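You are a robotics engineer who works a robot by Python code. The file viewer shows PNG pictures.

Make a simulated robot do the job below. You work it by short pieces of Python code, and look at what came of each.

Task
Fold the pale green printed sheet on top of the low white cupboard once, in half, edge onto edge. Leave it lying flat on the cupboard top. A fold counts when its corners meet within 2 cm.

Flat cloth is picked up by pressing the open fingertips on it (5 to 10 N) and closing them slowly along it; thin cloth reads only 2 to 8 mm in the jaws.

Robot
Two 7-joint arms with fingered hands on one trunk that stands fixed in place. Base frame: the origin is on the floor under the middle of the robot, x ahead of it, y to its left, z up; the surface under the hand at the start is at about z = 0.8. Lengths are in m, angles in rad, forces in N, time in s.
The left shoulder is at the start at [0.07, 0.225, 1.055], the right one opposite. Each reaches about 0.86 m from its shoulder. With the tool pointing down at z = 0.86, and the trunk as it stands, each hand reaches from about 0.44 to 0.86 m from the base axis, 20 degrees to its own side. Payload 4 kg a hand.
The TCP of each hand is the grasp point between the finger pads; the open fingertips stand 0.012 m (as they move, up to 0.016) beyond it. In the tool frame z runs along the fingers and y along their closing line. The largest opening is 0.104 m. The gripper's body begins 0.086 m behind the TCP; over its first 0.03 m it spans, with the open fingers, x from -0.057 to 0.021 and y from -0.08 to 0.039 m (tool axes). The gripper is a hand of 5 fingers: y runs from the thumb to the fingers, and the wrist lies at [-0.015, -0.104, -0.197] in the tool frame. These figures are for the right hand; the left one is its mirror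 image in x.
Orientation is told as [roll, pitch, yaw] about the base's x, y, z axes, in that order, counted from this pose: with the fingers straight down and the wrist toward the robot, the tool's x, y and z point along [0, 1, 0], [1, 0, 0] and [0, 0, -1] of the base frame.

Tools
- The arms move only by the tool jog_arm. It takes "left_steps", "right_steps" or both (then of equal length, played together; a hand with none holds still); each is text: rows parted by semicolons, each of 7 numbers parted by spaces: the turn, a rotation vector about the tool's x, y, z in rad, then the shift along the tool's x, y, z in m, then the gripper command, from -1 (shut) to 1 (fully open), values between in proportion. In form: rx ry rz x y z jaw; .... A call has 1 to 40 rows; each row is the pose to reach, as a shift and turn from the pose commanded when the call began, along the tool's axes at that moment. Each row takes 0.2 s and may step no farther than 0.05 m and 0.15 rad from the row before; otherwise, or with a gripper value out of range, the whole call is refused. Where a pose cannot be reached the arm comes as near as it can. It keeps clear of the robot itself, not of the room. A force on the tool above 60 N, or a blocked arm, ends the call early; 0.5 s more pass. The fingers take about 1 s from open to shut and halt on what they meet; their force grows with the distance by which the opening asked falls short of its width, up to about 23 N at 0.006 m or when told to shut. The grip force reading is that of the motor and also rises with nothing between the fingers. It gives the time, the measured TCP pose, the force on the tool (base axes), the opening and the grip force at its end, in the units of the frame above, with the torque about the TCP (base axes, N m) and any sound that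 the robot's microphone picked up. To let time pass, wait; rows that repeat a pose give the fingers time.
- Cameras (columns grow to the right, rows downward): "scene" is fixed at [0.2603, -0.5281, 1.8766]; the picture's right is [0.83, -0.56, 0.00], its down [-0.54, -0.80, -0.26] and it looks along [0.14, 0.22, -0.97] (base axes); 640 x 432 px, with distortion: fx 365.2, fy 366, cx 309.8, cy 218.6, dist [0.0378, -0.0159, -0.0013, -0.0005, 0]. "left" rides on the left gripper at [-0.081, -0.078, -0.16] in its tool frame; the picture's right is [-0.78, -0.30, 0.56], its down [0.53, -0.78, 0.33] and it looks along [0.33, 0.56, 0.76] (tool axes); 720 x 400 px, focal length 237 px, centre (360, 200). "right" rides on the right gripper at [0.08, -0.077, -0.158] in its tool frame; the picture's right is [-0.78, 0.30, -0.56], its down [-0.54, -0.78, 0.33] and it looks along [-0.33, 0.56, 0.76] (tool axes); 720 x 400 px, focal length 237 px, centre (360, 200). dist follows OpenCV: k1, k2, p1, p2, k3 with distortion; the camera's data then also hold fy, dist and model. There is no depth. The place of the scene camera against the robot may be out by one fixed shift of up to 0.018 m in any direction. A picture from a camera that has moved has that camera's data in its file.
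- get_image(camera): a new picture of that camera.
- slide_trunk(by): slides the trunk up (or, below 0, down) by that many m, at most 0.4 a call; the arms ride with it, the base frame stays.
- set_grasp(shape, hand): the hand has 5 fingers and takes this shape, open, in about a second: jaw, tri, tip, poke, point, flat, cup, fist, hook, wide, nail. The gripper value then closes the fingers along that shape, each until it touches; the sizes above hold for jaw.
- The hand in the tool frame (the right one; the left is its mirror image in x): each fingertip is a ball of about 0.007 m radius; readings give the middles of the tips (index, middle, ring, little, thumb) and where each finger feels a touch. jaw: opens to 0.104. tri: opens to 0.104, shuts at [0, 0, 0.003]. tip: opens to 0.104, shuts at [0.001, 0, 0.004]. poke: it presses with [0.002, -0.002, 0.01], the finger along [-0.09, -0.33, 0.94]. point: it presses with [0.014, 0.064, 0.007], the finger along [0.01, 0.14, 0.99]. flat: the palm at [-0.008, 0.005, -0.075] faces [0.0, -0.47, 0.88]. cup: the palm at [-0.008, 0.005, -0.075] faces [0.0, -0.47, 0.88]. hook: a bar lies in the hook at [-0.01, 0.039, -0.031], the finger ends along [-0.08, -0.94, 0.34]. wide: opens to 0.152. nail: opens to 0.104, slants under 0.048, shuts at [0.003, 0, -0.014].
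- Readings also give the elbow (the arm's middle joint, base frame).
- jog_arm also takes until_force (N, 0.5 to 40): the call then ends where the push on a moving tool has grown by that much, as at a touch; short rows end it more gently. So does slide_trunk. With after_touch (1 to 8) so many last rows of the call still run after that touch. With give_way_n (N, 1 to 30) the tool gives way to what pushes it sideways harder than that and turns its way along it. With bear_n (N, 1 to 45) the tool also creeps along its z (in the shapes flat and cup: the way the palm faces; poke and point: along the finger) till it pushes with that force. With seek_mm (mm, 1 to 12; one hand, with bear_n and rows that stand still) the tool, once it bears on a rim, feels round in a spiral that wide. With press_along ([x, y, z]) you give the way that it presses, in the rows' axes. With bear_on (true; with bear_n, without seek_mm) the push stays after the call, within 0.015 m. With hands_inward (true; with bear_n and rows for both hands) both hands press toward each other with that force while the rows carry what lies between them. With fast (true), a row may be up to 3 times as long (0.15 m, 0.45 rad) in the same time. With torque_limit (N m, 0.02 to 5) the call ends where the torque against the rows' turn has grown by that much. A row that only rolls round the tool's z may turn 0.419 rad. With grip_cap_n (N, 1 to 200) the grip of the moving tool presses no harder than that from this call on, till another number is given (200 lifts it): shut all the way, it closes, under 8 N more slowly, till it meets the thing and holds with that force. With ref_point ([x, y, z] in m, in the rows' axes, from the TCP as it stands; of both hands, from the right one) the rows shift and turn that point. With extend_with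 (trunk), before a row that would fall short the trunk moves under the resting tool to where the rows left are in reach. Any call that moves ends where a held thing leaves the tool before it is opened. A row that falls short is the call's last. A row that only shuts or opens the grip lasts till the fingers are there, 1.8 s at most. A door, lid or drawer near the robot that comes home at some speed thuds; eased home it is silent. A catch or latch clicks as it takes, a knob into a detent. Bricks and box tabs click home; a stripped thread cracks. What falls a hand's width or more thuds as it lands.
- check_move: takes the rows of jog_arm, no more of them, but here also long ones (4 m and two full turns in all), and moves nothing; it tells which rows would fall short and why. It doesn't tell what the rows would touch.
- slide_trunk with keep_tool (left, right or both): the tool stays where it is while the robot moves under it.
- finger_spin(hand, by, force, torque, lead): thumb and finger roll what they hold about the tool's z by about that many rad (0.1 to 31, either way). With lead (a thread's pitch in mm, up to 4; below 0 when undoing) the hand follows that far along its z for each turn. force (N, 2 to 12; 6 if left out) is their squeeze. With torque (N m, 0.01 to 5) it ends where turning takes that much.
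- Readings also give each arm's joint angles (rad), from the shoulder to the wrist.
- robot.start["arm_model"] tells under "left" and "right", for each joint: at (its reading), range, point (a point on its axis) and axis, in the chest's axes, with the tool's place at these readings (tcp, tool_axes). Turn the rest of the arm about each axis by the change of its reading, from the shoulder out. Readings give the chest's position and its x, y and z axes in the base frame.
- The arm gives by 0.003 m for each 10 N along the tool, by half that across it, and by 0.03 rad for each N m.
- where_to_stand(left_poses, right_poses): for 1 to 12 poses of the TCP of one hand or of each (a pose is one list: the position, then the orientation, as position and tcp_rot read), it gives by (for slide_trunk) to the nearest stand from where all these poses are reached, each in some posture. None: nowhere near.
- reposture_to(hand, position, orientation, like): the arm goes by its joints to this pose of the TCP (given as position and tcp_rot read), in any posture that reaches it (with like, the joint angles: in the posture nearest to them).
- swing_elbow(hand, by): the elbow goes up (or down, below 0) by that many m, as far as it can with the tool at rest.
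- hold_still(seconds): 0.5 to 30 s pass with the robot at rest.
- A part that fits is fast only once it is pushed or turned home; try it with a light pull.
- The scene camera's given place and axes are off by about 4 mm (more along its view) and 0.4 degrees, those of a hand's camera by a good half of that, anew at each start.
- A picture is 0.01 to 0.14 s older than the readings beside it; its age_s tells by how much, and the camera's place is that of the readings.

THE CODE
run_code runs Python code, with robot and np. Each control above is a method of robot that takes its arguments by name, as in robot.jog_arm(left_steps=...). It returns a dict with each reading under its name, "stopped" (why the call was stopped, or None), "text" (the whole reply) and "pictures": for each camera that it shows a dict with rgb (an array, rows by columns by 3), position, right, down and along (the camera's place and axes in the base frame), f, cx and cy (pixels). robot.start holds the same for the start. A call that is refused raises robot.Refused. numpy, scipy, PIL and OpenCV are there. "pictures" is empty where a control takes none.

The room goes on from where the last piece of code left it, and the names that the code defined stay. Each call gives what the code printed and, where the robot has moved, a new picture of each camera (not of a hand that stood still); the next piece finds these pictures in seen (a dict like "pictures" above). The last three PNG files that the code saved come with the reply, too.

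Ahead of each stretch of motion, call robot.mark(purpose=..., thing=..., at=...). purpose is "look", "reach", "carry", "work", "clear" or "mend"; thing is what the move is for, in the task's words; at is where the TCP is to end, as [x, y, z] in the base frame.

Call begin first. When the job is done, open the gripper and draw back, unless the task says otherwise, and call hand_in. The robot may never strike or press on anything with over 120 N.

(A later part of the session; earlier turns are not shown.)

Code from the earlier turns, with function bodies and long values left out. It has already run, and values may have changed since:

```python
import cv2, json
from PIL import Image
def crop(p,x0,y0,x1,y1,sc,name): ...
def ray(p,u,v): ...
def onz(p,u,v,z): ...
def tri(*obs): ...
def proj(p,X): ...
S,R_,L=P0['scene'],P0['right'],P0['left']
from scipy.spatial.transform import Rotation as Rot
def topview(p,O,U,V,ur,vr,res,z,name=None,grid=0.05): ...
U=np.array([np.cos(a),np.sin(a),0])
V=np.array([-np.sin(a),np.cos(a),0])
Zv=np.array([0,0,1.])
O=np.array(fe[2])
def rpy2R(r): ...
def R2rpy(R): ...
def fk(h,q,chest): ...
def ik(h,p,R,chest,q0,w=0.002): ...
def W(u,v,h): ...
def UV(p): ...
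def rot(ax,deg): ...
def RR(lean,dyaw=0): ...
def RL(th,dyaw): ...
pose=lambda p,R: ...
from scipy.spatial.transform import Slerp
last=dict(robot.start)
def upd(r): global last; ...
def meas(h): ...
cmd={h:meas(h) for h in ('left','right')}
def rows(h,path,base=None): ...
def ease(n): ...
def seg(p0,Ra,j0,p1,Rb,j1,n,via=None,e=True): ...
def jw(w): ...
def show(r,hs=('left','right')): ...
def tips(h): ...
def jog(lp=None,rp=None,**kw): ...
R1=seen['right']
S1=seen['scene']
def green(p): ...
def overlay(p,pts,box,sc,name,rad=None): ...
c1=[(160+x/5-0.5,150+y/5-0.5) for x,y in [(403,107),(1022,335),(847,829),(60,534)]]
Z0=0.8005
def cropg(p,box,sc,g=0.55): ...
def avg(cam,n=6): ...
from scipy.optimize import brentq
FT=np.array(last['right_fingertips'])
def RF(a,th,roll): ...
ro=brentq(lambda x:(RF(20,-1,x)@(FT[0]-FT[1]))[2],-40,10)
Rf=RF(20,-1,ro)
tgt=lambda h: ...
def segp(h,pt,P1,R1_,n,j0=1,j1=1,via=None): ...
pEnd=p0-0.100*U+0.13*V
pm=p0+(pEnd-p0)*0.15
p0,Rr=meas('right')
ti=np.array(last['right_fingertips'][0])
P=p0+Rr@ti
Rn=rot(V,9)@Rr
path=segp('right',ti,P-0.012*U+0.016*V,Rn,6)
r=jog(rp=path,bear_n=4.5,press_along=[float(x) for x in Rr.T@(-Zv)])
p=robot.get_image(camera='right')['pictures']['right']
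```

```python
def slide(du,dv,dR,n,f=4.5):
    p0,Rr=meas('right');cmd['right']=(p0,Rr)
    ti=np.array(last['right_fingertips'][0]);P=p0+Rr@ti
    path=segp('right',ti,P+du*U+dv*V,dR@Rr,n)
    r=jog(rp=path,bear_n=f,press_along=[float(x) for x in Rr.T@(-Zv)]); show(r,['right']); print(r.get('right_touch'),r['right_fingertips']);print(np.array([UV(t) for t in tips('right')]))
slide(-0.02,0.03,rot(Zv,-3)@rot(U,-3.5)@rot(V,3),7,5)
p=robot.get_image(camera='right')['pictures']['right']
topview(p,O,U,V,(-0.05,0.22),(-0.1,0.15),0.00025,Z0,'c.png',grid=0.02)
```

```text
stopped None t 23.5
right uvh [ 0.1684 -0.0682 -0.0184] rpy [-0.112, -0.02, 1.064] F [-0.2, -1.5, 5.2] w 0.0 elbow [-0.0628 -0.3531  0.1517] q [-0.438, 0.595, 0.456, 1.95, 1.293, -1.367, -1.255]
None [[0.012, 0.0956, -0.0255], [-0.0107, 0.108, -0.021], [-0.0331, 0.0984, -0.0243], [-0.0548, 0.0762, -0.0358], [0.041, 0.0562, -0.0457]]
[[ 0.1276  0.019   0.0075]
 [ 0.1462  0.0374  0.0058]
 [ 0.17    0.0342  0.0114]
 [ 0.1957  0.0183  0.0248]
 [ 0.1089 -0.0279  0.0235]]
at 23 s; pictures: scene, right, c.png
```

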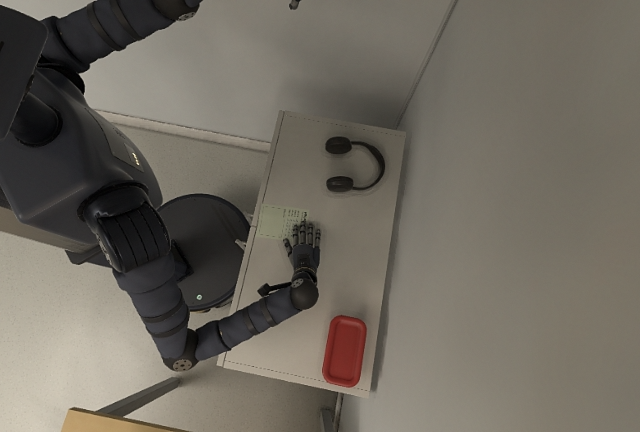

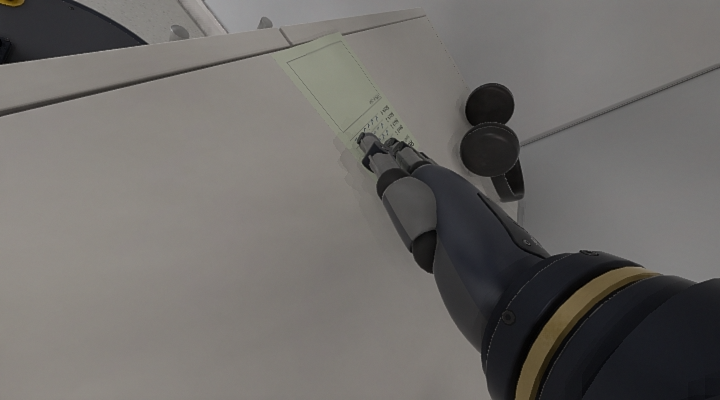

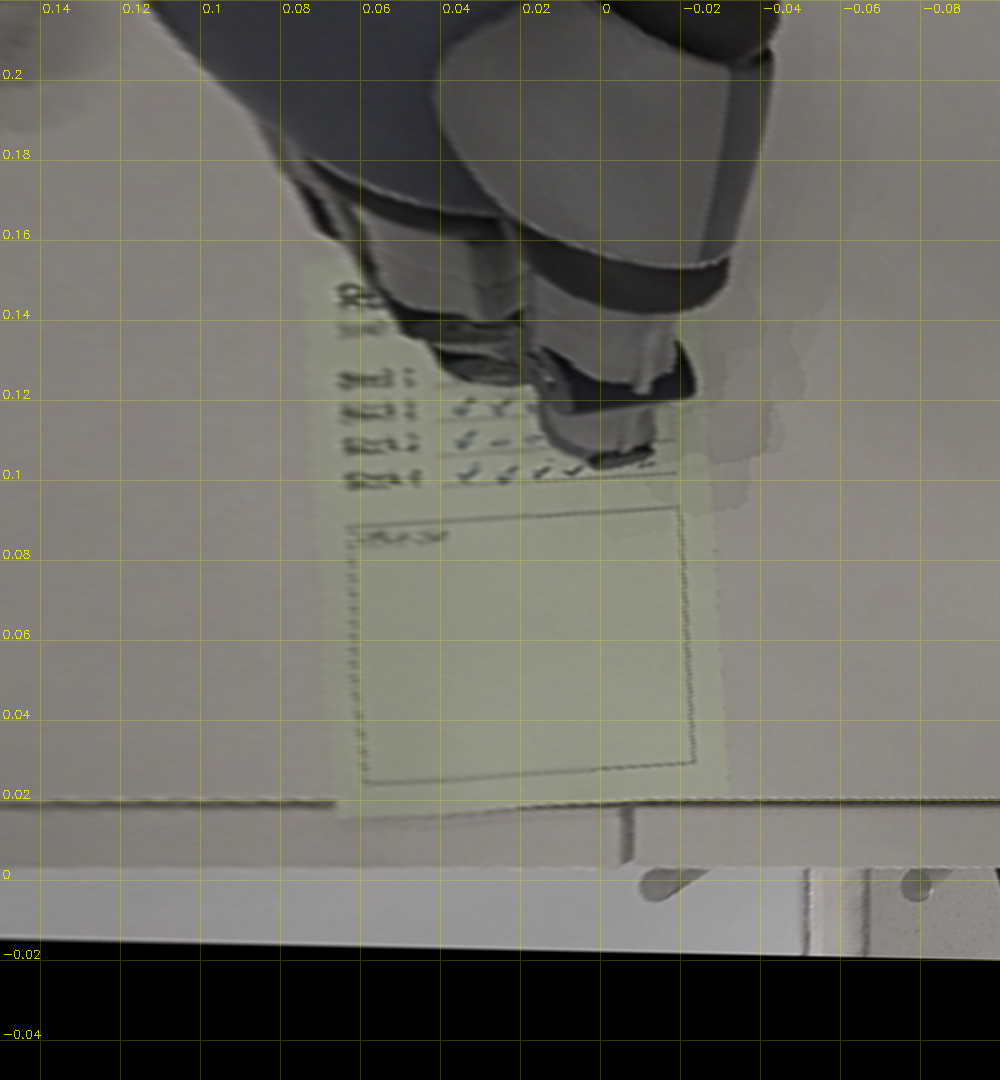

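```python
slide(-0.056,0.07,rot(Zv,-4),14,5)
p=robot.get_image(camera='right')['pictures']['right']
topview(p,O,U,V,(-0.1,0.17),(-0.03,0.22),0.00025,Z0,'c.png',grid=0.02)
Image.fromarray(cropg(avg('right'),(200,0,480,200),4,0.7)).save('a.png')
```

```text
stopped None t 26.8
right uvh [ 0.1044 -0.0016 -0.0157] rpy [-0.105, -0.018, 0.996] F [-0.2, 0.7, 5.5] w 0.0 elbow [-0.0882 -0.333   0.1294] q [-0.422, 0.492, 0.267, 2.159, 1.038, -1.306, -0.974]
None [[0.0116, 0.0956, -0.0235], [-0.0105, 0.1061, -0.0182], [-0.0331, 0.0984, -0.0243], [-0.0548, 0.0762, -0.0358], [0.041, 0.0562, -0.0457]]
[[0.0703 0.0883 0.0082]
 [0.0901 0.1035 0.0054]
 [0.1131 0.1005 0.0137]
 [0.1378 0.0829 0.027 ]
 [0.048  0.0428 0.0265]]
at 27 s; pictures: scene, right, c.png, a.png
```

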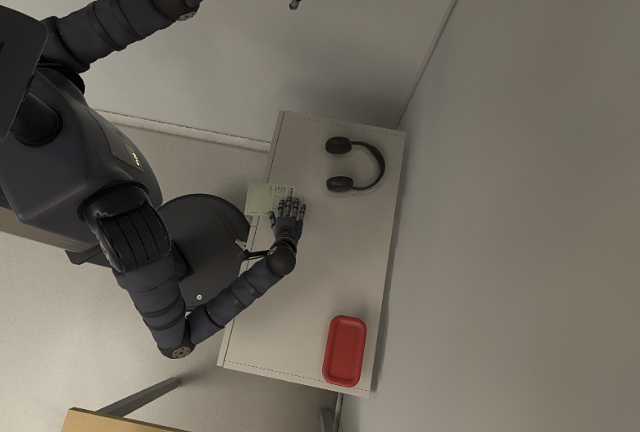

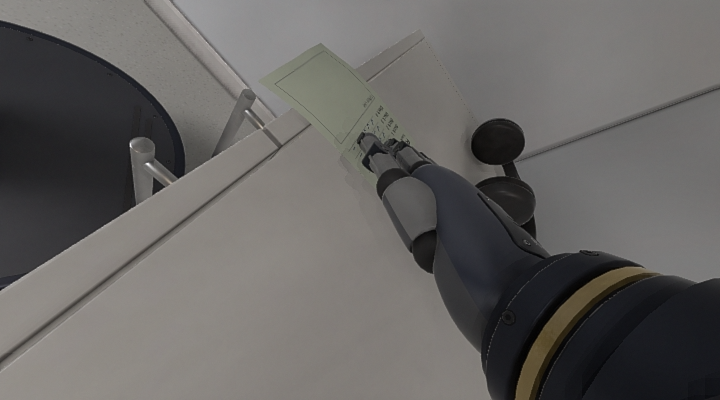

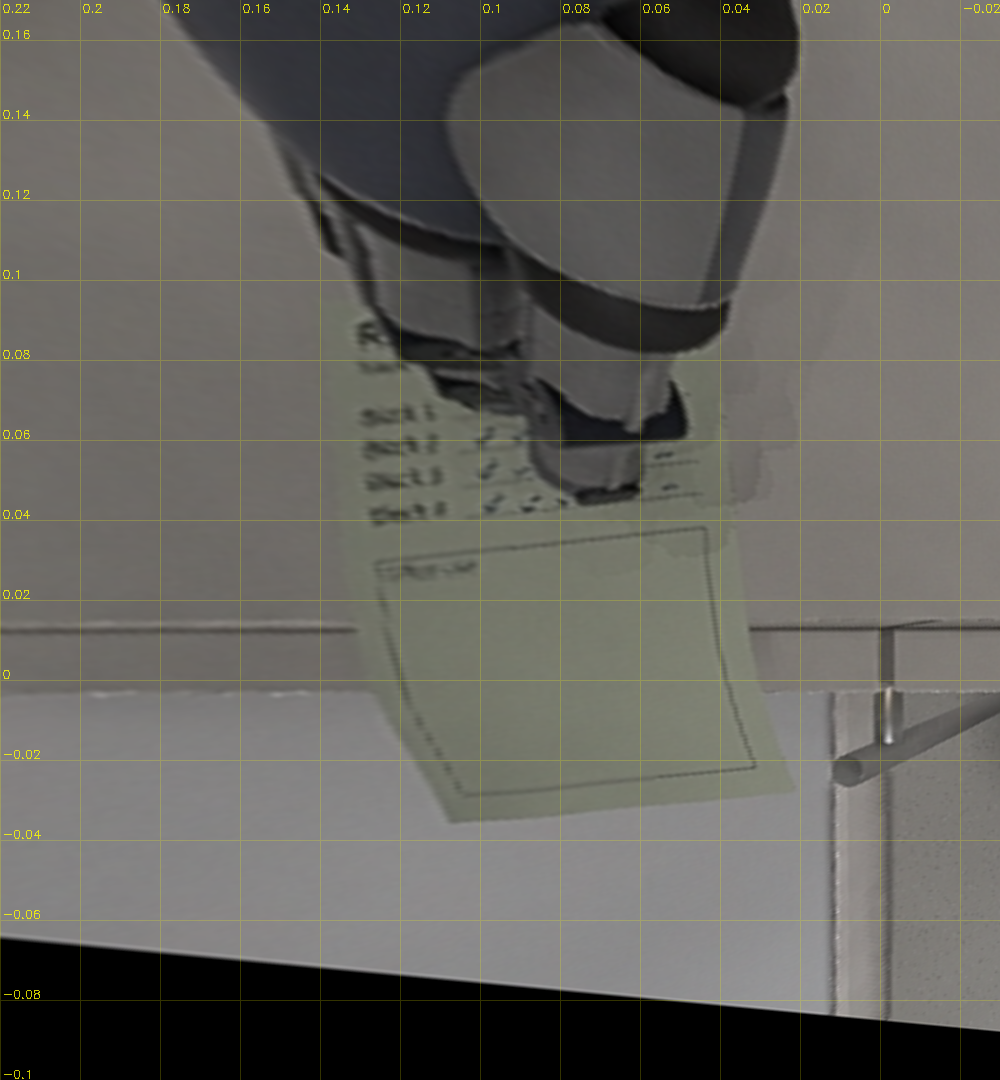

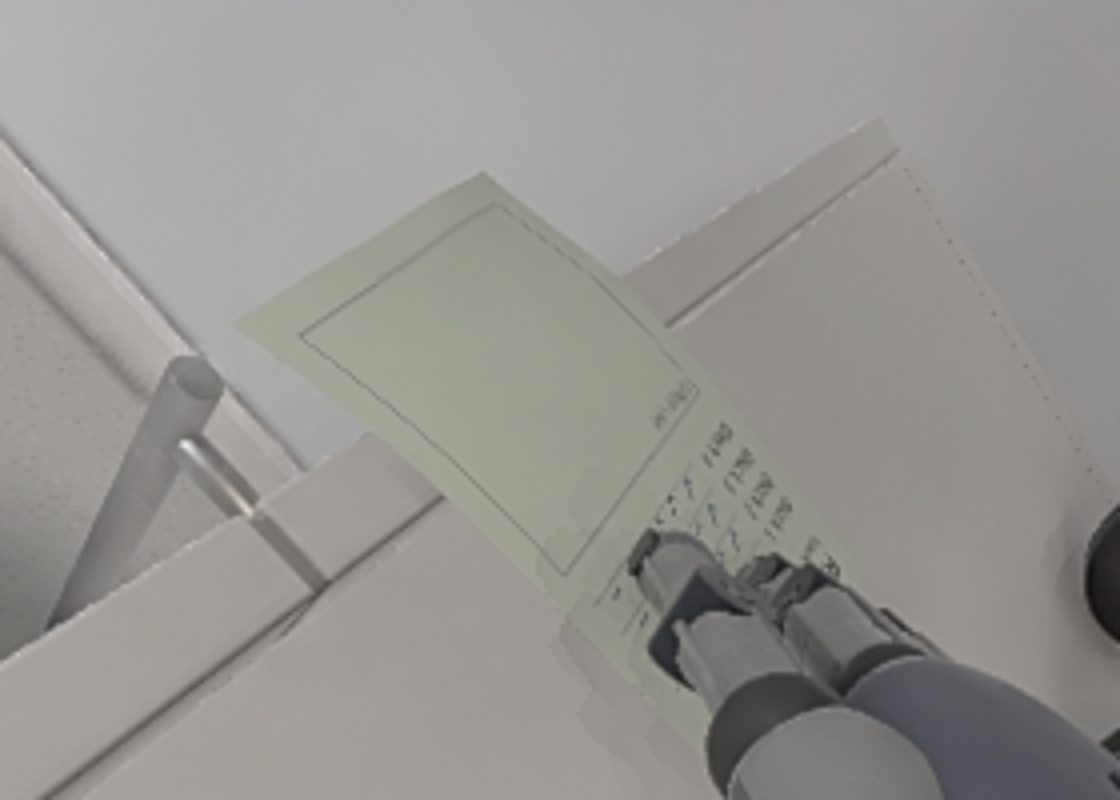

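```python
R2=avg('right');S2=avg('scene')
for a_,b_ in (((60.2,217.8),(248.5,94)),((70.2,288.8),(141,146))):
    X,e=tri((R_,*a_),(R2,*b_));print('handle',UV(X),e)
# scene offset from known features
Image.fromarray(cropg(S2,(235,165,325,245),11,0.7)).save('a.png')
topview(S2,O,U,V,(-0.1,0.17),(-0.03,0.22),0.00025,Z0,'c.png',grid=0.02)
from scipy.optimize import minimize
def elast(alpha,sc=0.02,Lg=0.045,n=28,Ls=0.14,th0=None):
    # s from far edge (clamped), direction -u ; frictionless follower force at sc from the free edge, angle there = alpha
    ds=Ls/n;k=n-int(round(sc/ds))
    def pts(th): return np.r_[0,np.cumsum(-np.cos(th))*ds],np.r_[0,np.cumsum(np.sin(th))*ds]
    nrm=np.array([np.sin(alpha),np.cos(alpha)])
    def solve(F,th):
        def E(th):
            x,z=pts(th);d=np.diff(np.r_[0,th])
            return (0.5*np.sum(d*d)/ds+np.sum(z)*ds/Lg**3-F*(nrm[0]*x[k]+nrm[1]*z[k])+1e7*np.sum(np.minimum(z,0)**2))
        return minimize(E,th,method='L-BFGS-B').x
    return pts,solve,k
import itertools
def shape(P,sc=0.02,Lg=0.045,n=28,Ls=0.14,th0=None):
    ds=Ls/n;k=n-int(round(sc/ds))
    def pts(th): return np.r_[0,np.cumsum(-np.cos(th))*ds],np.r_[0,np.cumsum(np.sin(th))*ds]
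    def E(th):
        x,z=pts(th);d=np.diff(np.r_[0,th])
        return 0.5*np.sum(d*d)/ds+np.sum(z)*ds/Lg**3+2e7*np.sum(np.minimum(z,0)**2)+2e7*(z[1]**2+z[2]**2)+1e6*((x[k]-P[0])**2+(z[k]-P[1])**2)
    th=minimize(E,th0,method='L-BFGS-B',options=dict(maxiter=3000,maxfun=200000)).x
    x,z=pts(th);F=-2e6*np.array([x[k]-P[0],z[k]-P[1]]);a=0.5*(th[k-1]+th[k])
    return th,x,z,np.degrees(a),F@[np.sin(a),np.cos(a)],F@[-np.cos(a),np.sin(a)],F
th=np.linspace(0,0.3,28)
for P in [(-0.117,0.018),(-0.108,0.04),(-0.095,0.057),(-0.078,0.068),(-0.06,0.074),(-0.045,0.072),(-0.03,0.063),(-0.022,0.05),(-0.02,0.04),(-0.02,0.03),(-0.02,0.02),(-0.02,0.01)]:
    th,x,z,a,Fn,Ft,F=shape(P,th0=th);print(P,'ang %.0f Fn %.0f Ft %.0f'%(a,Fn,Ft),'F',F.round(),'edge',x[-1].round(3),z[-1].round(3),'bulge',x.min().round(3),z.max().round(3))
```

```text
handle [-0.0381  0.0428 -0.0424] [0.0008, 0.0008]
handle [-0.0357 -0.0466 -0.0355] [0.0, 0.0]
(-0.117, 0.018) ang 23 Fn 708 Ft 77 F [211. 681.] edge -0.136 0.025 bulge -0.136 0.025
(-0.108, 0.04) ang 44 Fn 636 Ft 595 F [  6. 871.] edge -0.123 0.053 bulge -0.123 0.053
(-0.095, 0.057) ang 62 Fn 557 Ft 660 F [178. 845.] edge -0.105 0.074 bulge -0.105 0.074
(-0.078, 0.068) ang 83 Fn 485 Ft 580 F [408. 637.] edge -0.081 0.088 bulge -0.081 0.088
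(-0.06, 0.074) ang 102 Fn 394 Ft 551 F [501. 455.] edge -0.056 0.093 bulge -0.064 0.093
(-0.045, 0.072) ang 122 Fn 376 Ft 446 F [554. 184.] edge -0.035 0.089 bulge -0.06 0.089
(-0.03, 0.063) ang 146 Fn 439 Ft 319 F [ 510. -186.] edge -0.014 0.074 bulge -0.058 0.074
(-0.022, 0.05) ang 169 Fn 622 Ft 241 F [ 358. -563.] edge -0.003 0.054 bulge -0.058 0.054
(-0.02, 0.04) ang 184 Fn 824 Ft 239 F [ 178. -839.] edge -0.0 0.039 bulge -0.059 0.041
(-0.02, 0.03) ang 199 Fn 1059 Ft 306 F [  -64. -1101.] edge -0.001 0.024 bulge -0.06 0.035
(-0.02, 0.02) ang 216 Fn 1265 Ft 448 F [ -379. -1287.] edge -0.004 0.009 bulge -0.06 0.031
(-0.02, 0.01) ang 219 Fn 2484 Ft 1144 F [ -697. -2644.] edge -0.003 -0.0 bulge -0.06 0.027
at 27 s; pictures: a.png, c.png
```

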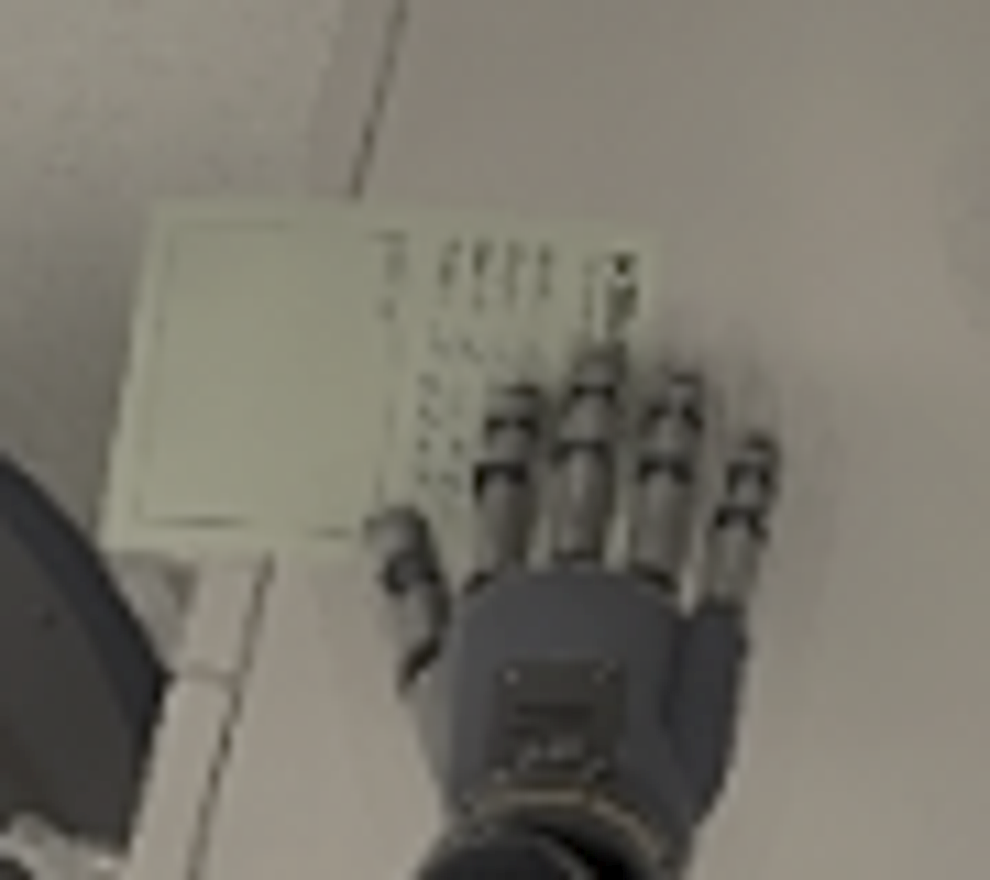

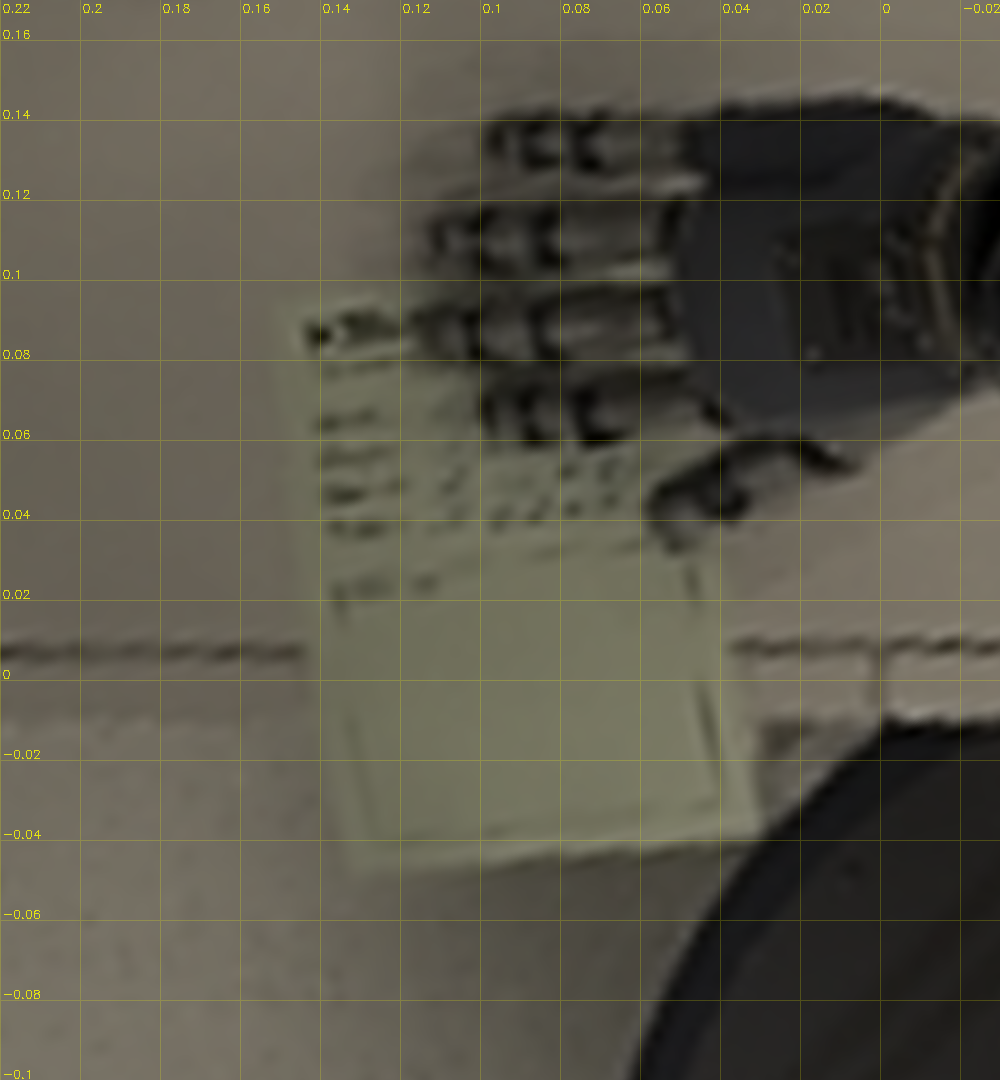

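```python
Cc=np.array([UV(onz(R1,*b_,Z0))[:2] for b_ in c1]);print(Cc,[np.linalg.norm(Cc[i]-Cc[(i+1)%4]) for i in range(4)])
A_=topview(R1,O,U,V,(-0.02,0.22),(-0.12,0.06),0.0005,Z0,grid=0);B_=topview(S1,O,U,V,(-0.02,0.22),(-0.12,0.06),0.0005,Z0,grid=0)
gA=cv2.GaussianBlur(green({'rgb':A_}),(0,0),4).astype(np.float32);gB=cv2.GaussianBlur(green({'rgb':B_}),(0,0),4).astype(np.float32)
T=gA[180:380,40:330];m=cv2.matchTemplate(gB,T,cv2.TM_CCOEFF_NORMED);iy,ix=np.unravel_index(m.argmax(),m.shape);print(m.max(),(iy-180)*0.0005,(ix-40)*0.0005)
soff=(iy-180)*0.0005*U+(ix-40)*0.0005*V
def fixS(p): q=dict(p);q['position']=np.array(p['position'])+soff;return q
topview(fixS(S2),O,U,V,(-0.08,0.14),(0,0.2),0.00025,Z0,'c.png',grid=0.02)
Image.fromarray(np.hstack([A_,topview(fixS(S1),O,U,V,(-0.02,0.22),(-0.12,0.06),0.0005,Z0,grid=0)])).save('a.png')
# frictionless path
th=np.linspace(0,0.3,28)
guess=[(-0.116,0.018),(-0.104,0.038),(-0.089,0.052),(-0.073,0.06),(-0.057,0.061),(-0.044,0.055),(-0.035,0.045),(-0.034,0.035),(-0.035,0.025),(-0.035,0.015)]
for P,sc in zip(guess,[0.02,0.02,0.025,0.025,0.03,0.03,0.035,0.035,0.035,0.035]):
    th,x,z,a,Fn,Ft,F=shape(P,sc=sc,th0=th);c=np.array(P)-0.007*np.array([np.sin(np.radians(a)),np.cos(np.radians(a))])
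    print(P,sc,'ang %.0f Fn %.0f Ft %.0f'%(a,Fn,Ft),'F',F.round(),'edge',x[-1].round(3),z[-1].round(3),'bulge',x.min().round(3),z.max().round(3),'ball',c)
```

```text
[[ 0.0615  0.01  ]
 [ 0.2031  0.0153]
 [ 0.2067 -0.085 ]
 [ 0.0658 -0.0906]] [np.float64(0.14165200703156086), np.float64(0.1003163913646805), np.float64(0.1409555563796563), np.float64(0.10065572936089713)]
0.9758455 0.006500000000000001 0.001
(-0.116, 0.018) 0.02 ang 28 Fn 854 Ft -796 F [1104.  381.] edge -0.134 0.027 bulge -0.134 0.027 ball [-0.1193  0.0118]
(-0.104, 0.038) 0.02 ang 58 Fn 933 Ft -358 F [981. 187.] edge -0.115 0.055 bulge -0.115 0.055 ball [-0.1099  0.0343]
(-0.089, 0.052) 0.025 ang 69 Fn 739 Ft 250 F [598. 501.] edge -0.099 0.075 bulge -0.099 0.075 ball [-0.0955  0.0495]
(-0.073, 0.06) 0.025 ang 92 Fn 680 Ft 268 F [689. 245.] edge -0.072 0.085 bulge -0.074 0.085 ball [-0.08    0.0602]
(-0.057, 0.061) 0.03 ang 109 Fn 641 Ft 298 F [704.  72.] edge -0.047 0.089 bulge -0.063 0.089 ball [-0.0636  0.0633]
(-0.044, 0.055) 0.03 ang 136 Fn 759 Ft 185 F [ 664. -412.] edge -0.022 0.075 bulge -0.061 0.075 ball [-0.0489  0.06  ]
(-0.035, 0.045) 0.035 ang 157 Fn 1030 Ft 116 F [ 505. -905.] edge -0.002 0.057 bulge -0.058 0.057 ball [-0.0377  0.0515]
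(-0.034, 0.035) 0.035 ang 176 Fn 1551 Ft 134 F [  250. -1537.] edge 0.001 0.036 bulge -0.06 0.036 ball [-0.0345  0.042 ]
(-0.035, 0.025) 0.035 ang 194 Fn 2228 Ft 353 F [ -206. -2247.] edge -0.002 0.015 bulge -0.063 0.028 ball [-0.0333  0.0318]
(-0.035, 0.015) 0.035 ang 211 Fn 3337 Ft 946 F [ -879. -3356.] edge -0.004 -0.0 bulge -0.063 0.023 ball [-0.0314  0.021 ]
at 27 s; pictures: c.png, a.png
```

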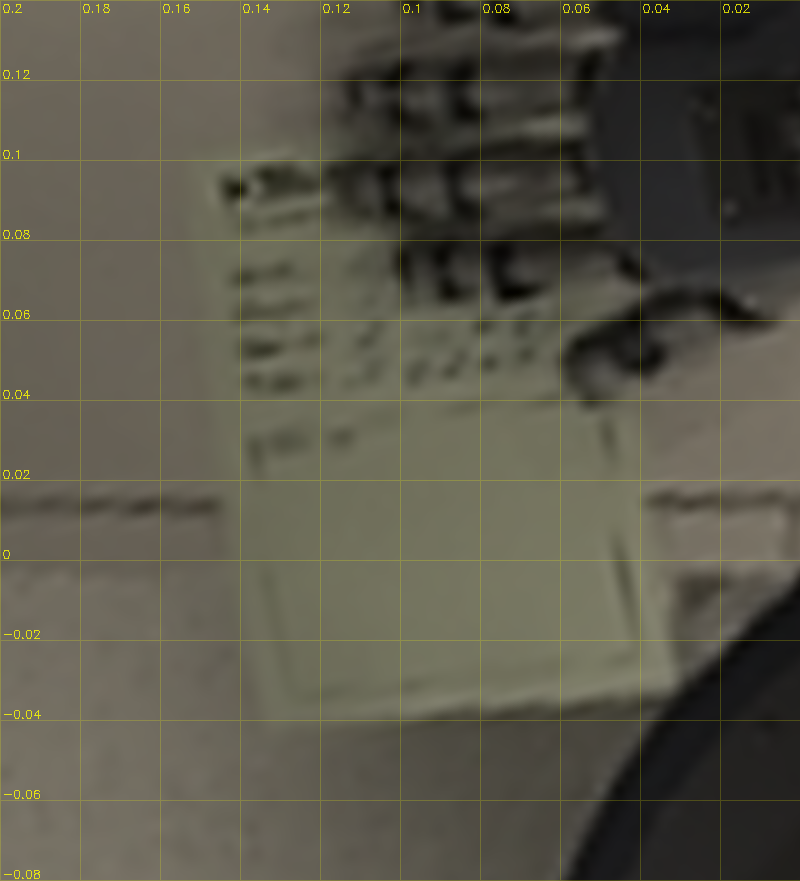

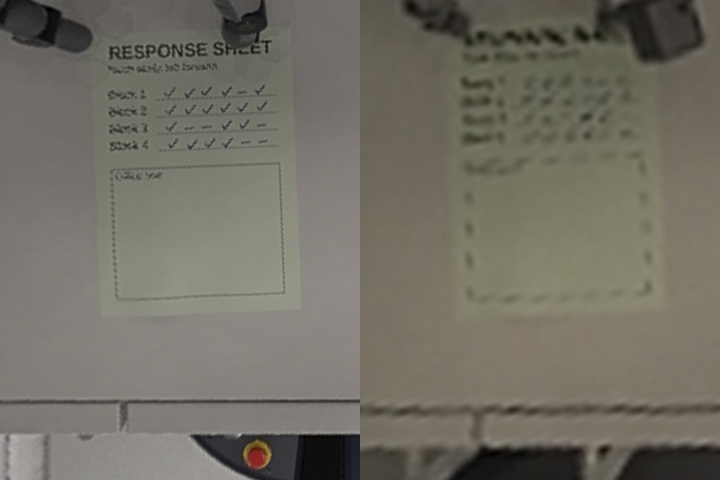

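```python
sa=6.5
E_=rot(Zv,sa)@U;W_=rot(Zv,sa)@V;Fc=W(0.1065,0.102,0)
def SF(e,w,h): return Fc+e*E_+w*W_+h*Zv
def toSF(p): d=np.array(p)-Fc;return np.array([d@E_,d@W_,d[2]])
NT=np.array([[0.0113,0.096,-0.0255],[-0.0108,0.1066,-0.0203],[-0.0331,0.0984,-0.0243],[-0.0548,0.0762,-0.0358],[0.041,0.0562,-0.0457]])
NL=NT*np.array([-1,1,1])
def RLf(inc):
    a=NL[2]-NL[1];a/=np.linalg.norm(a);f=np.array([0,0.88,0.47]);f=f-a*(f@a);f/=np.linalg.norm(f)
    T=np.array([f,a,np.cross(f,a)]).T
    fw=np.cos(np.radians(inc))*E_-np.sin(np.radians(inc))*Zv
    return np.array([fw,W_,np.cross(fw,W_)]).T@T.T
cL=(NL[1]+NL[2])/2
cmd['right']=meas('right');cmd['left']=meas('left')
p0,Rr=cmd['right']
Rh=rot(Zv,42)@rot(V,-2.5)@Rr
for t in NT: d=Rh@(t-NT[1]);print(np.array([d@E_,d@W_,d[2]]))
PL=SF(-0.175,0.002,-0.028)
print(UV(PL),R2rpy(RLf(18)))
n=22
lp=segp('left',cL,PL,RLf(18),n,via=SF(-0.24,0.06,0.14))
P0m=p0+Rr@NT[1];Ph=SF(-0.008,0.012,0.016)
up=[(p0+Zv*h,Rr,1) for h in (0.004,0.009)]
sv=cmd['right'];cmd['right']=(up[-1][0],Rr);rp=up+segp('right',NT[1],Ph,Rh,n-2,via=(P0m+Ph)/2+0.012*Zv);cmd['right']=sv
print(robot.check_move(left_steps=rows('left',lp),right_steps=rows('right',rp))['text'])
print(np.array([UV(p+R@cL) for p,R,j in lp]))
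print(max(np.linalg.norm(lp[i+1][0]-lp[i][0]) for i in range(n-1)))
```

```text
[-0.0073 -0.0239  0.0018]
[0. 0. 0.]
[0.0205 0.0104 0.0072]
[0.0503 0.0101 0.0215]
[ 0.0006 -0.0747  0.0171]
[-0.0676  0.0842 -0.028 ] [-0.1049 -0.1978 -1.0317]
left hand would fall short: row 10, 11, 12, 13, 14, 15, 16, 17, 18, 19, 20, 21, 22 (row 10: joint 4 at its end (1 is at the shoulder); short by 0.044 m and 0.07 rad; another posture of the arm reaches the last pose; with extend_with the robot looks for a place from which the rows are in reach)
left fingertips at the last pose, as now bent (base frame): [[0.232, -0.085, 0.742], [0.248, -0.078, 0.739], [0.263, -0.07, 0.742], [0.274, -0.055, 0.758], [0.179, 0.016, 0.719]]
right fingertips at the last pose, as now bent (base frame): [[0.394, -0.215, 0.812], [0.415, -0.202, 0.81], [0.438, -0.206, 0.818], [0.461, -0.225, 0.833], [0.369, -0.26, 0.831]]
[[ 0.1554  0.4417  0.5035]
 [ 0.137   0.4221  0.48  ]
 [ 0.1165  0.4     0.4533]
 [ 0.0947  0.376   0.4239]
 [ 0.0722  0.3508  0.3926]
 [ 0.0498  0.3249  0.3598]
 [ 0.028   0.2989  0.3262]
 [ 0.0073  0.2733  0.2924]
 [-0.0117  0.2485  0.2587]
 [-0.0287  0.2249  0.2257]
 [-0.0435  0.2028  0.1938]
 [-0.0558  0.1825  0.1632]
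 [-0.0656  0.1641  0.1343]
 [-0.0728  0.1477  0.1073]
 [-0.0777  0.1334  0.0824]
 [-0.0802  0.1212  0.0596]
 [-0.0809  0.111   0.0392]
 [-0.0798  0.1026  0.0211]
 [-0.0776  0.096   0.0053]
 [-0.0745  0.0908 -0.0081]
 [-0.071   0.0869 -0.0192]
 [-0.0676  0.0842 -0.028 ]]
0.047965811836424115
at 27 s; pictures: scene
```

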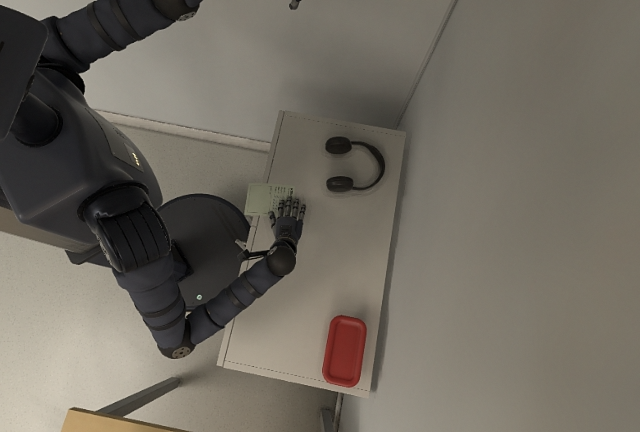

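```python
def bez(Ps,t):
    Ps=[np.array(p) for p in Ps]
    while len(Ps)>1: Ps=[(1-t)*a+t*b for a,b in zip(Ps[:-1],Ps[1:])]
    return Ps[0]
def bpath(h,pt,ctrl,R1_,n,rpow=1.0,j=1):
    p0,Ra=cmd[h];Ps=[p0+Ra@pt]+list(ctrl);sl=Slerp([0,1],Rot.from_matrix([Ra,R1_]))
    tt=np.linspace(0,1,400);X=np.array([bez(Ps,t) for t in tt]);sa_=np.r_[0,np.cumsum(np.linalg.norm(np.diff(X,axis=0),axis=1))];sa_/=sa_[-1]
    out=[]
    for s_ in ease(n):
        t=np.interp(s_,sa_,tt);R=sl(min(1,s_**rpow)).as_matrix();out.append((bez(Ps,t)-R@pt,R,j))
    return out
PL=SF(-0.165,0.002,-0.028)
n=22
lp=bpath('left',cL,[W(0.08,0.36,0.2),W(-0.09,0.18,0.1),PL],RLf(18),n,1.0)
print(robot.check_move(left_steps=rows('left',lp),right_steps=rows('right',rp))['text'])
ch=np.array(last['chest position']);q=np.array(last['left_joint angles'])
for p,R,j in lp:
    q,e=ik('left',p,R,ch,q);pts=fk('left',q,ch)[2]
    print(UV(p+R@cL),'little',UV(p+R@NL[3]),'wrist',pts[5],round(np.linalg.norm(pts[5]-pts[1]),3),'el',UV(pts[3]))
print(max(np.linalg.norm(lp[i+1][0]-lp[i][0]) for i in range(n-1)))
```

```text
every row is in reach
left fingertips at the last pose, as now bent (base frame): [[0.24, -0.092, 0.742], [0.255, -0.084, 0.739], [0.27, -0.076, 0.741], [0.282, -0.062, 0.758], [0.187, 0.01, 0.719]]
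right fingertips at the last pose, as now bent (base frame): [[0.394, -0.215, 0.812], [0.415, -0.202, 0.81], [0.438, -0.206, 0.818], [0.461, -0.225, 0.833], [0.369, -0.26, 0.831]]
[0.1662 0.4528 0.5061] little [0.1244 0.4583 0.5193] wrist [ 0.4977 -0.0125  1.4808] 0.563 el [-0.2535  0.384   0.5578]
[0.1599 0.446  0.4855] little [0.1182 0.4529 0.4984] wrist [ 0.4879 -0.0049  1.4594] 0.542 el [-0.2759  0.3926  0.5714]
[0.1521 0.4377 0.462 ] little [0.1106 0.4462 0.4745] wrist [0.4762 0.0039 1.4348] 0.518 el [-0.2897  0.4071  0.5651]
[0.1429 0.4277 0.4359] little [0.1017 0.438  0.448 ] wrist [0.4626 0.0137 1.4075] 0.491 el [-0.3021  0.4225  0.553 ]
[0.1322 0.4161 0.4078] little [0.0914 0.4283 0.4195] wrist [0.4473 0.0243 1.3779] 0.462 el [-0.314   0.4374  0.5375]
[0.12   0.4027 0.3782] little [0.0797 0.4169 0.3895] wrist [0.4304 0.0356 1.3467] 0.432 el [-0.3255  0.4511  0.5193]
[0.1064 0.3876 0.3477] little [0.0667 0.4039 0.3584] wrist [0.4119 0.0472 1.3143] 0.401 el [-0.3364  0.4634  0.4982]
[0.0914 0.3707 0.3167] little [0.0526 0.3893 0.3269] wrist [0.3921 0.059  1.2812] 0.371 el [-0.3469  0.4739  0.4741]
[0.0754 0.3522 0.2857] little [0.0376 0.373  0.2954] wrist [0.3713 0.0706 1.2479] 0.341 el [-0.3571  0.4824  0.4463]
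[0.0585 0.3322 0.255 ] little [0.0219 0.3552 0.2642] wrist [0.3496 0.0818 1.2148] 0.314 el [-0.3674  0.4881  0.4145]
[0.0411 0.3108 0.225 ] little [0.0058 0.3359 0.2336] wrist [0.3274 0.0922 1.1822] 0.29 el [-0.3789  0.4902  0.378 ]
[0.0236 0.2883 0.1959] little [-0.0103  0.3155  0.204 ] wrist [0.3052 0.1015 1.1504] 0.27 el [-0.3932  0.4874  0.3368]
[0.0065 0.2649 0.1679] little [-0.0259  0.294   0.1755] wrist [0.2832 0.1094 1.1196] 0.256 el [-0.4123  0.4778  0.2922]
[-0.0098  0.241   0.141 ] little [-0.0405  0.272   0.1481] wrist [0.262  0.1157 1.0899] 0.248 el [-0.4372  0.4603  0.2475]
[-0.0248  0.2169  0.1152] little [-0.0538  0.2495  0.1218] wrist [0.2421 0.12   1.0613] 0.246 el [-0.467   0.4352  0.2077]
[-0.0378  0.193   0.0905] little [-0.0651  0.2272  0.0967] wrist [0.2239 0.1223 1.034 ] 0.25 el [-0.4979  0.4056  0.1769]
[-0.0483  0.1699  0.0669] little [-0.0739  0.2055  0.0728] wrist [0.2081 0.1224 1.0078] 0.259 el [-0.5252  0.3759  0.156 ]
[-0.0559  0.1481  0.0444] little [-0.0799  0.1848  0.05  ] wrist [0.195  0.1203 0.9829] 0.273 el [-0.5453  0.3503  0.143 ]
[-0.0603  0.1282  0.0233] little [-0.0828  0.1659  0.0285] wrist [0.1852 0.1162 0.9595] 0.29 el [-0.5574  0.3303  0.1347]
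[-0.0617  0.1108  0.0038] little [-0.0828  0.1494  0.0087] wrist [0.1788 0.1107 0.938 ] 0.308 el [-0.5626  0.3154  0.1283]
[-0.0605  0.0964 -0.0135] little [-0.0803  0.1356 -0.0087] wrist [0.1755 0.1045 0.9189] 0.325 el [-0.563   0.3045  0.1228]
[-0.0577  0.0853 -0.028 ] little [-0.0765  0.125  -0.0234] wrist [0.1747 0.0984 0.9031] 0.341 el [-0.5605  0.2964  0.118 ]
0.040370929106807174
at 27 s; pictures: scene
```

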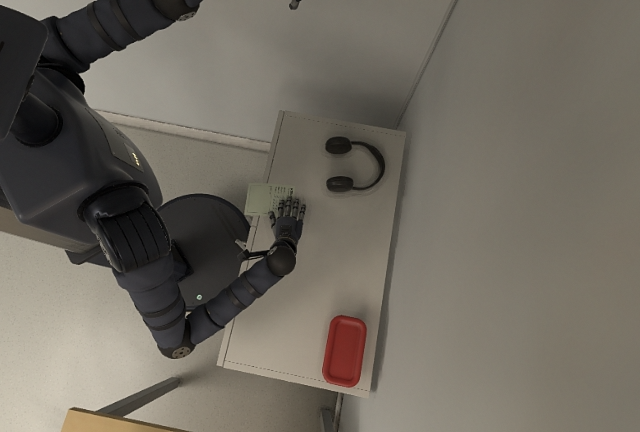

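```python
robot.mark(purpose='reach',thing='pale green printed sheet',at=[float(x) for x in lp[-1][0]])
r=upd(robot.set_grasp(shape='flat',hand='left'))
cmd['right']=meas('right');cmd['left']=meas('left')
p0,Rr=cmd['right']
Rh=rot(E_,1.5)@Rh
lp=bpath('left',cL,[W(0.08,0.36,0.2),W(-0.09,0.18,0.1),PL],RLf(18),n,1.0)
P0m=p0+Rr@NT[1];Ph=SF(-0.008,0.012,0.015)
up=[(p0+Zv*h,Rr,1) for h in (0.005,0.010)]
sv=cmd['right'];cmd['right']=(up[-1][0],Rr);rp=up+segp('right',NT[1],Ph,Rh,n-2,via=(P0m+Ph)/2+0.012*Zv);cmd['right']=sv
r=jog(lp=lp,rp=rp);show(r)
print(np.array([toSF(t) for t in tips('right')]));print(np.array([UV(t) for t in tips('left')]))
```

```text
stopped None t 32.6
left uvh [-0.1588  0.0871 -0.0695] rpy [-0.105, -0.195, -1.031] F [0.2, 0.0, 0.8] w 0.0 elbow [-0.5007  0.3758  0.1506] q [0.426, 0.646, -1.672, 2.147, -0.161, -0.759, 0.864]
right uvh [ 0.1788  0.0432 -0.0124] rpy [-0.155, -0.014, 1.734] F [-0.4, -0.8, -0.9] w 0.0 elbow [ 0.0567 -0.2658  0.1515] q [0.112, 0.696, -0.052, 1.669, 1.377, -1.604, -1.618]
[[-0.0158 -0.0143  0.0104]
 [-0.0082  0.0095  0.0102]
 [ 0.0115  0.0203  0.0181]
 [ 0.0413  0.02    0.0325]
 [-0.008  -0.065   0.0272]]
[[-0.0768  0.0584 -0.0316]
 [-0.0584  0.0761 -0.0318]
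 [-0.0617  0.0997 -0.0306]
 [-0.0795  0.1266 -0.027 ]
 [-0.1225  0.0411 -0.008 ]]
at 33 s; pictures: scene, right, left
```

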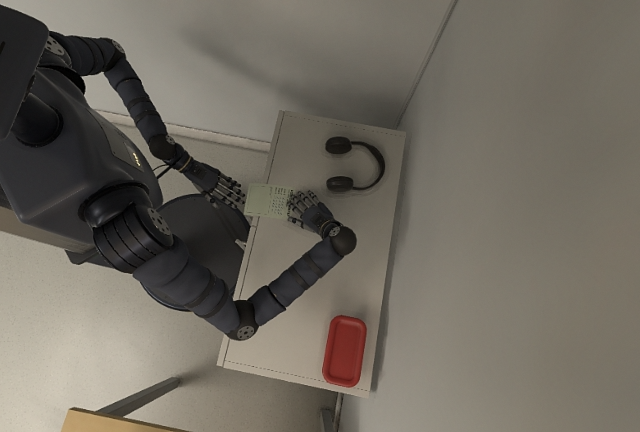

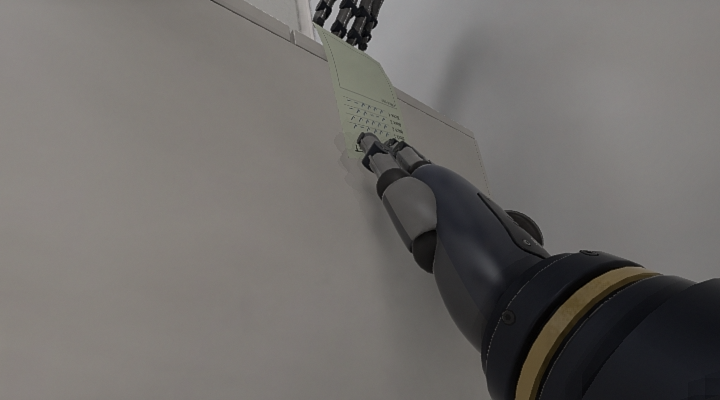

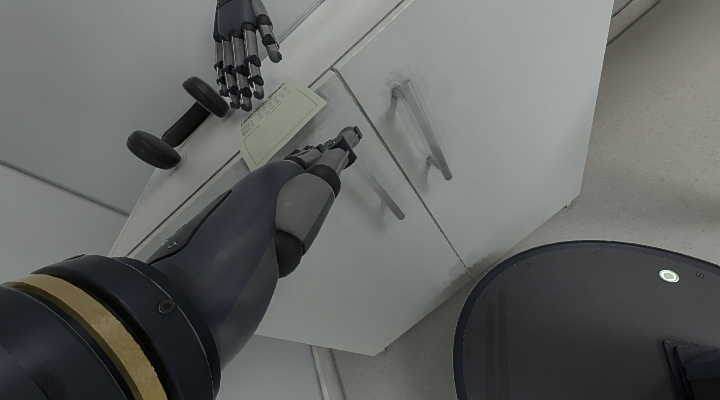

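```python
L3=avg('left');R3=avg('right');S3=avg('scene')
Image.fromarray(cropg(L3,(200,50,380,200),7,0.7)).save('a.png')
Image.fromarray(cropg(R3,(280,0,440,170),7,0.7)).save('b.png')
topview(fixS(S3),O,U,V,(-0.1,0.14),(0,0.2),0.00025,Z0,'c.png',grid=0.02)
print(UV(L3['position']),UV(R3['position']))
```

```text
[-0.2803  0.0511  0.0794] [ 0.1838 -0.0865  0.1309]
at 33 s; pictures: a.png, b.png, c.png
```

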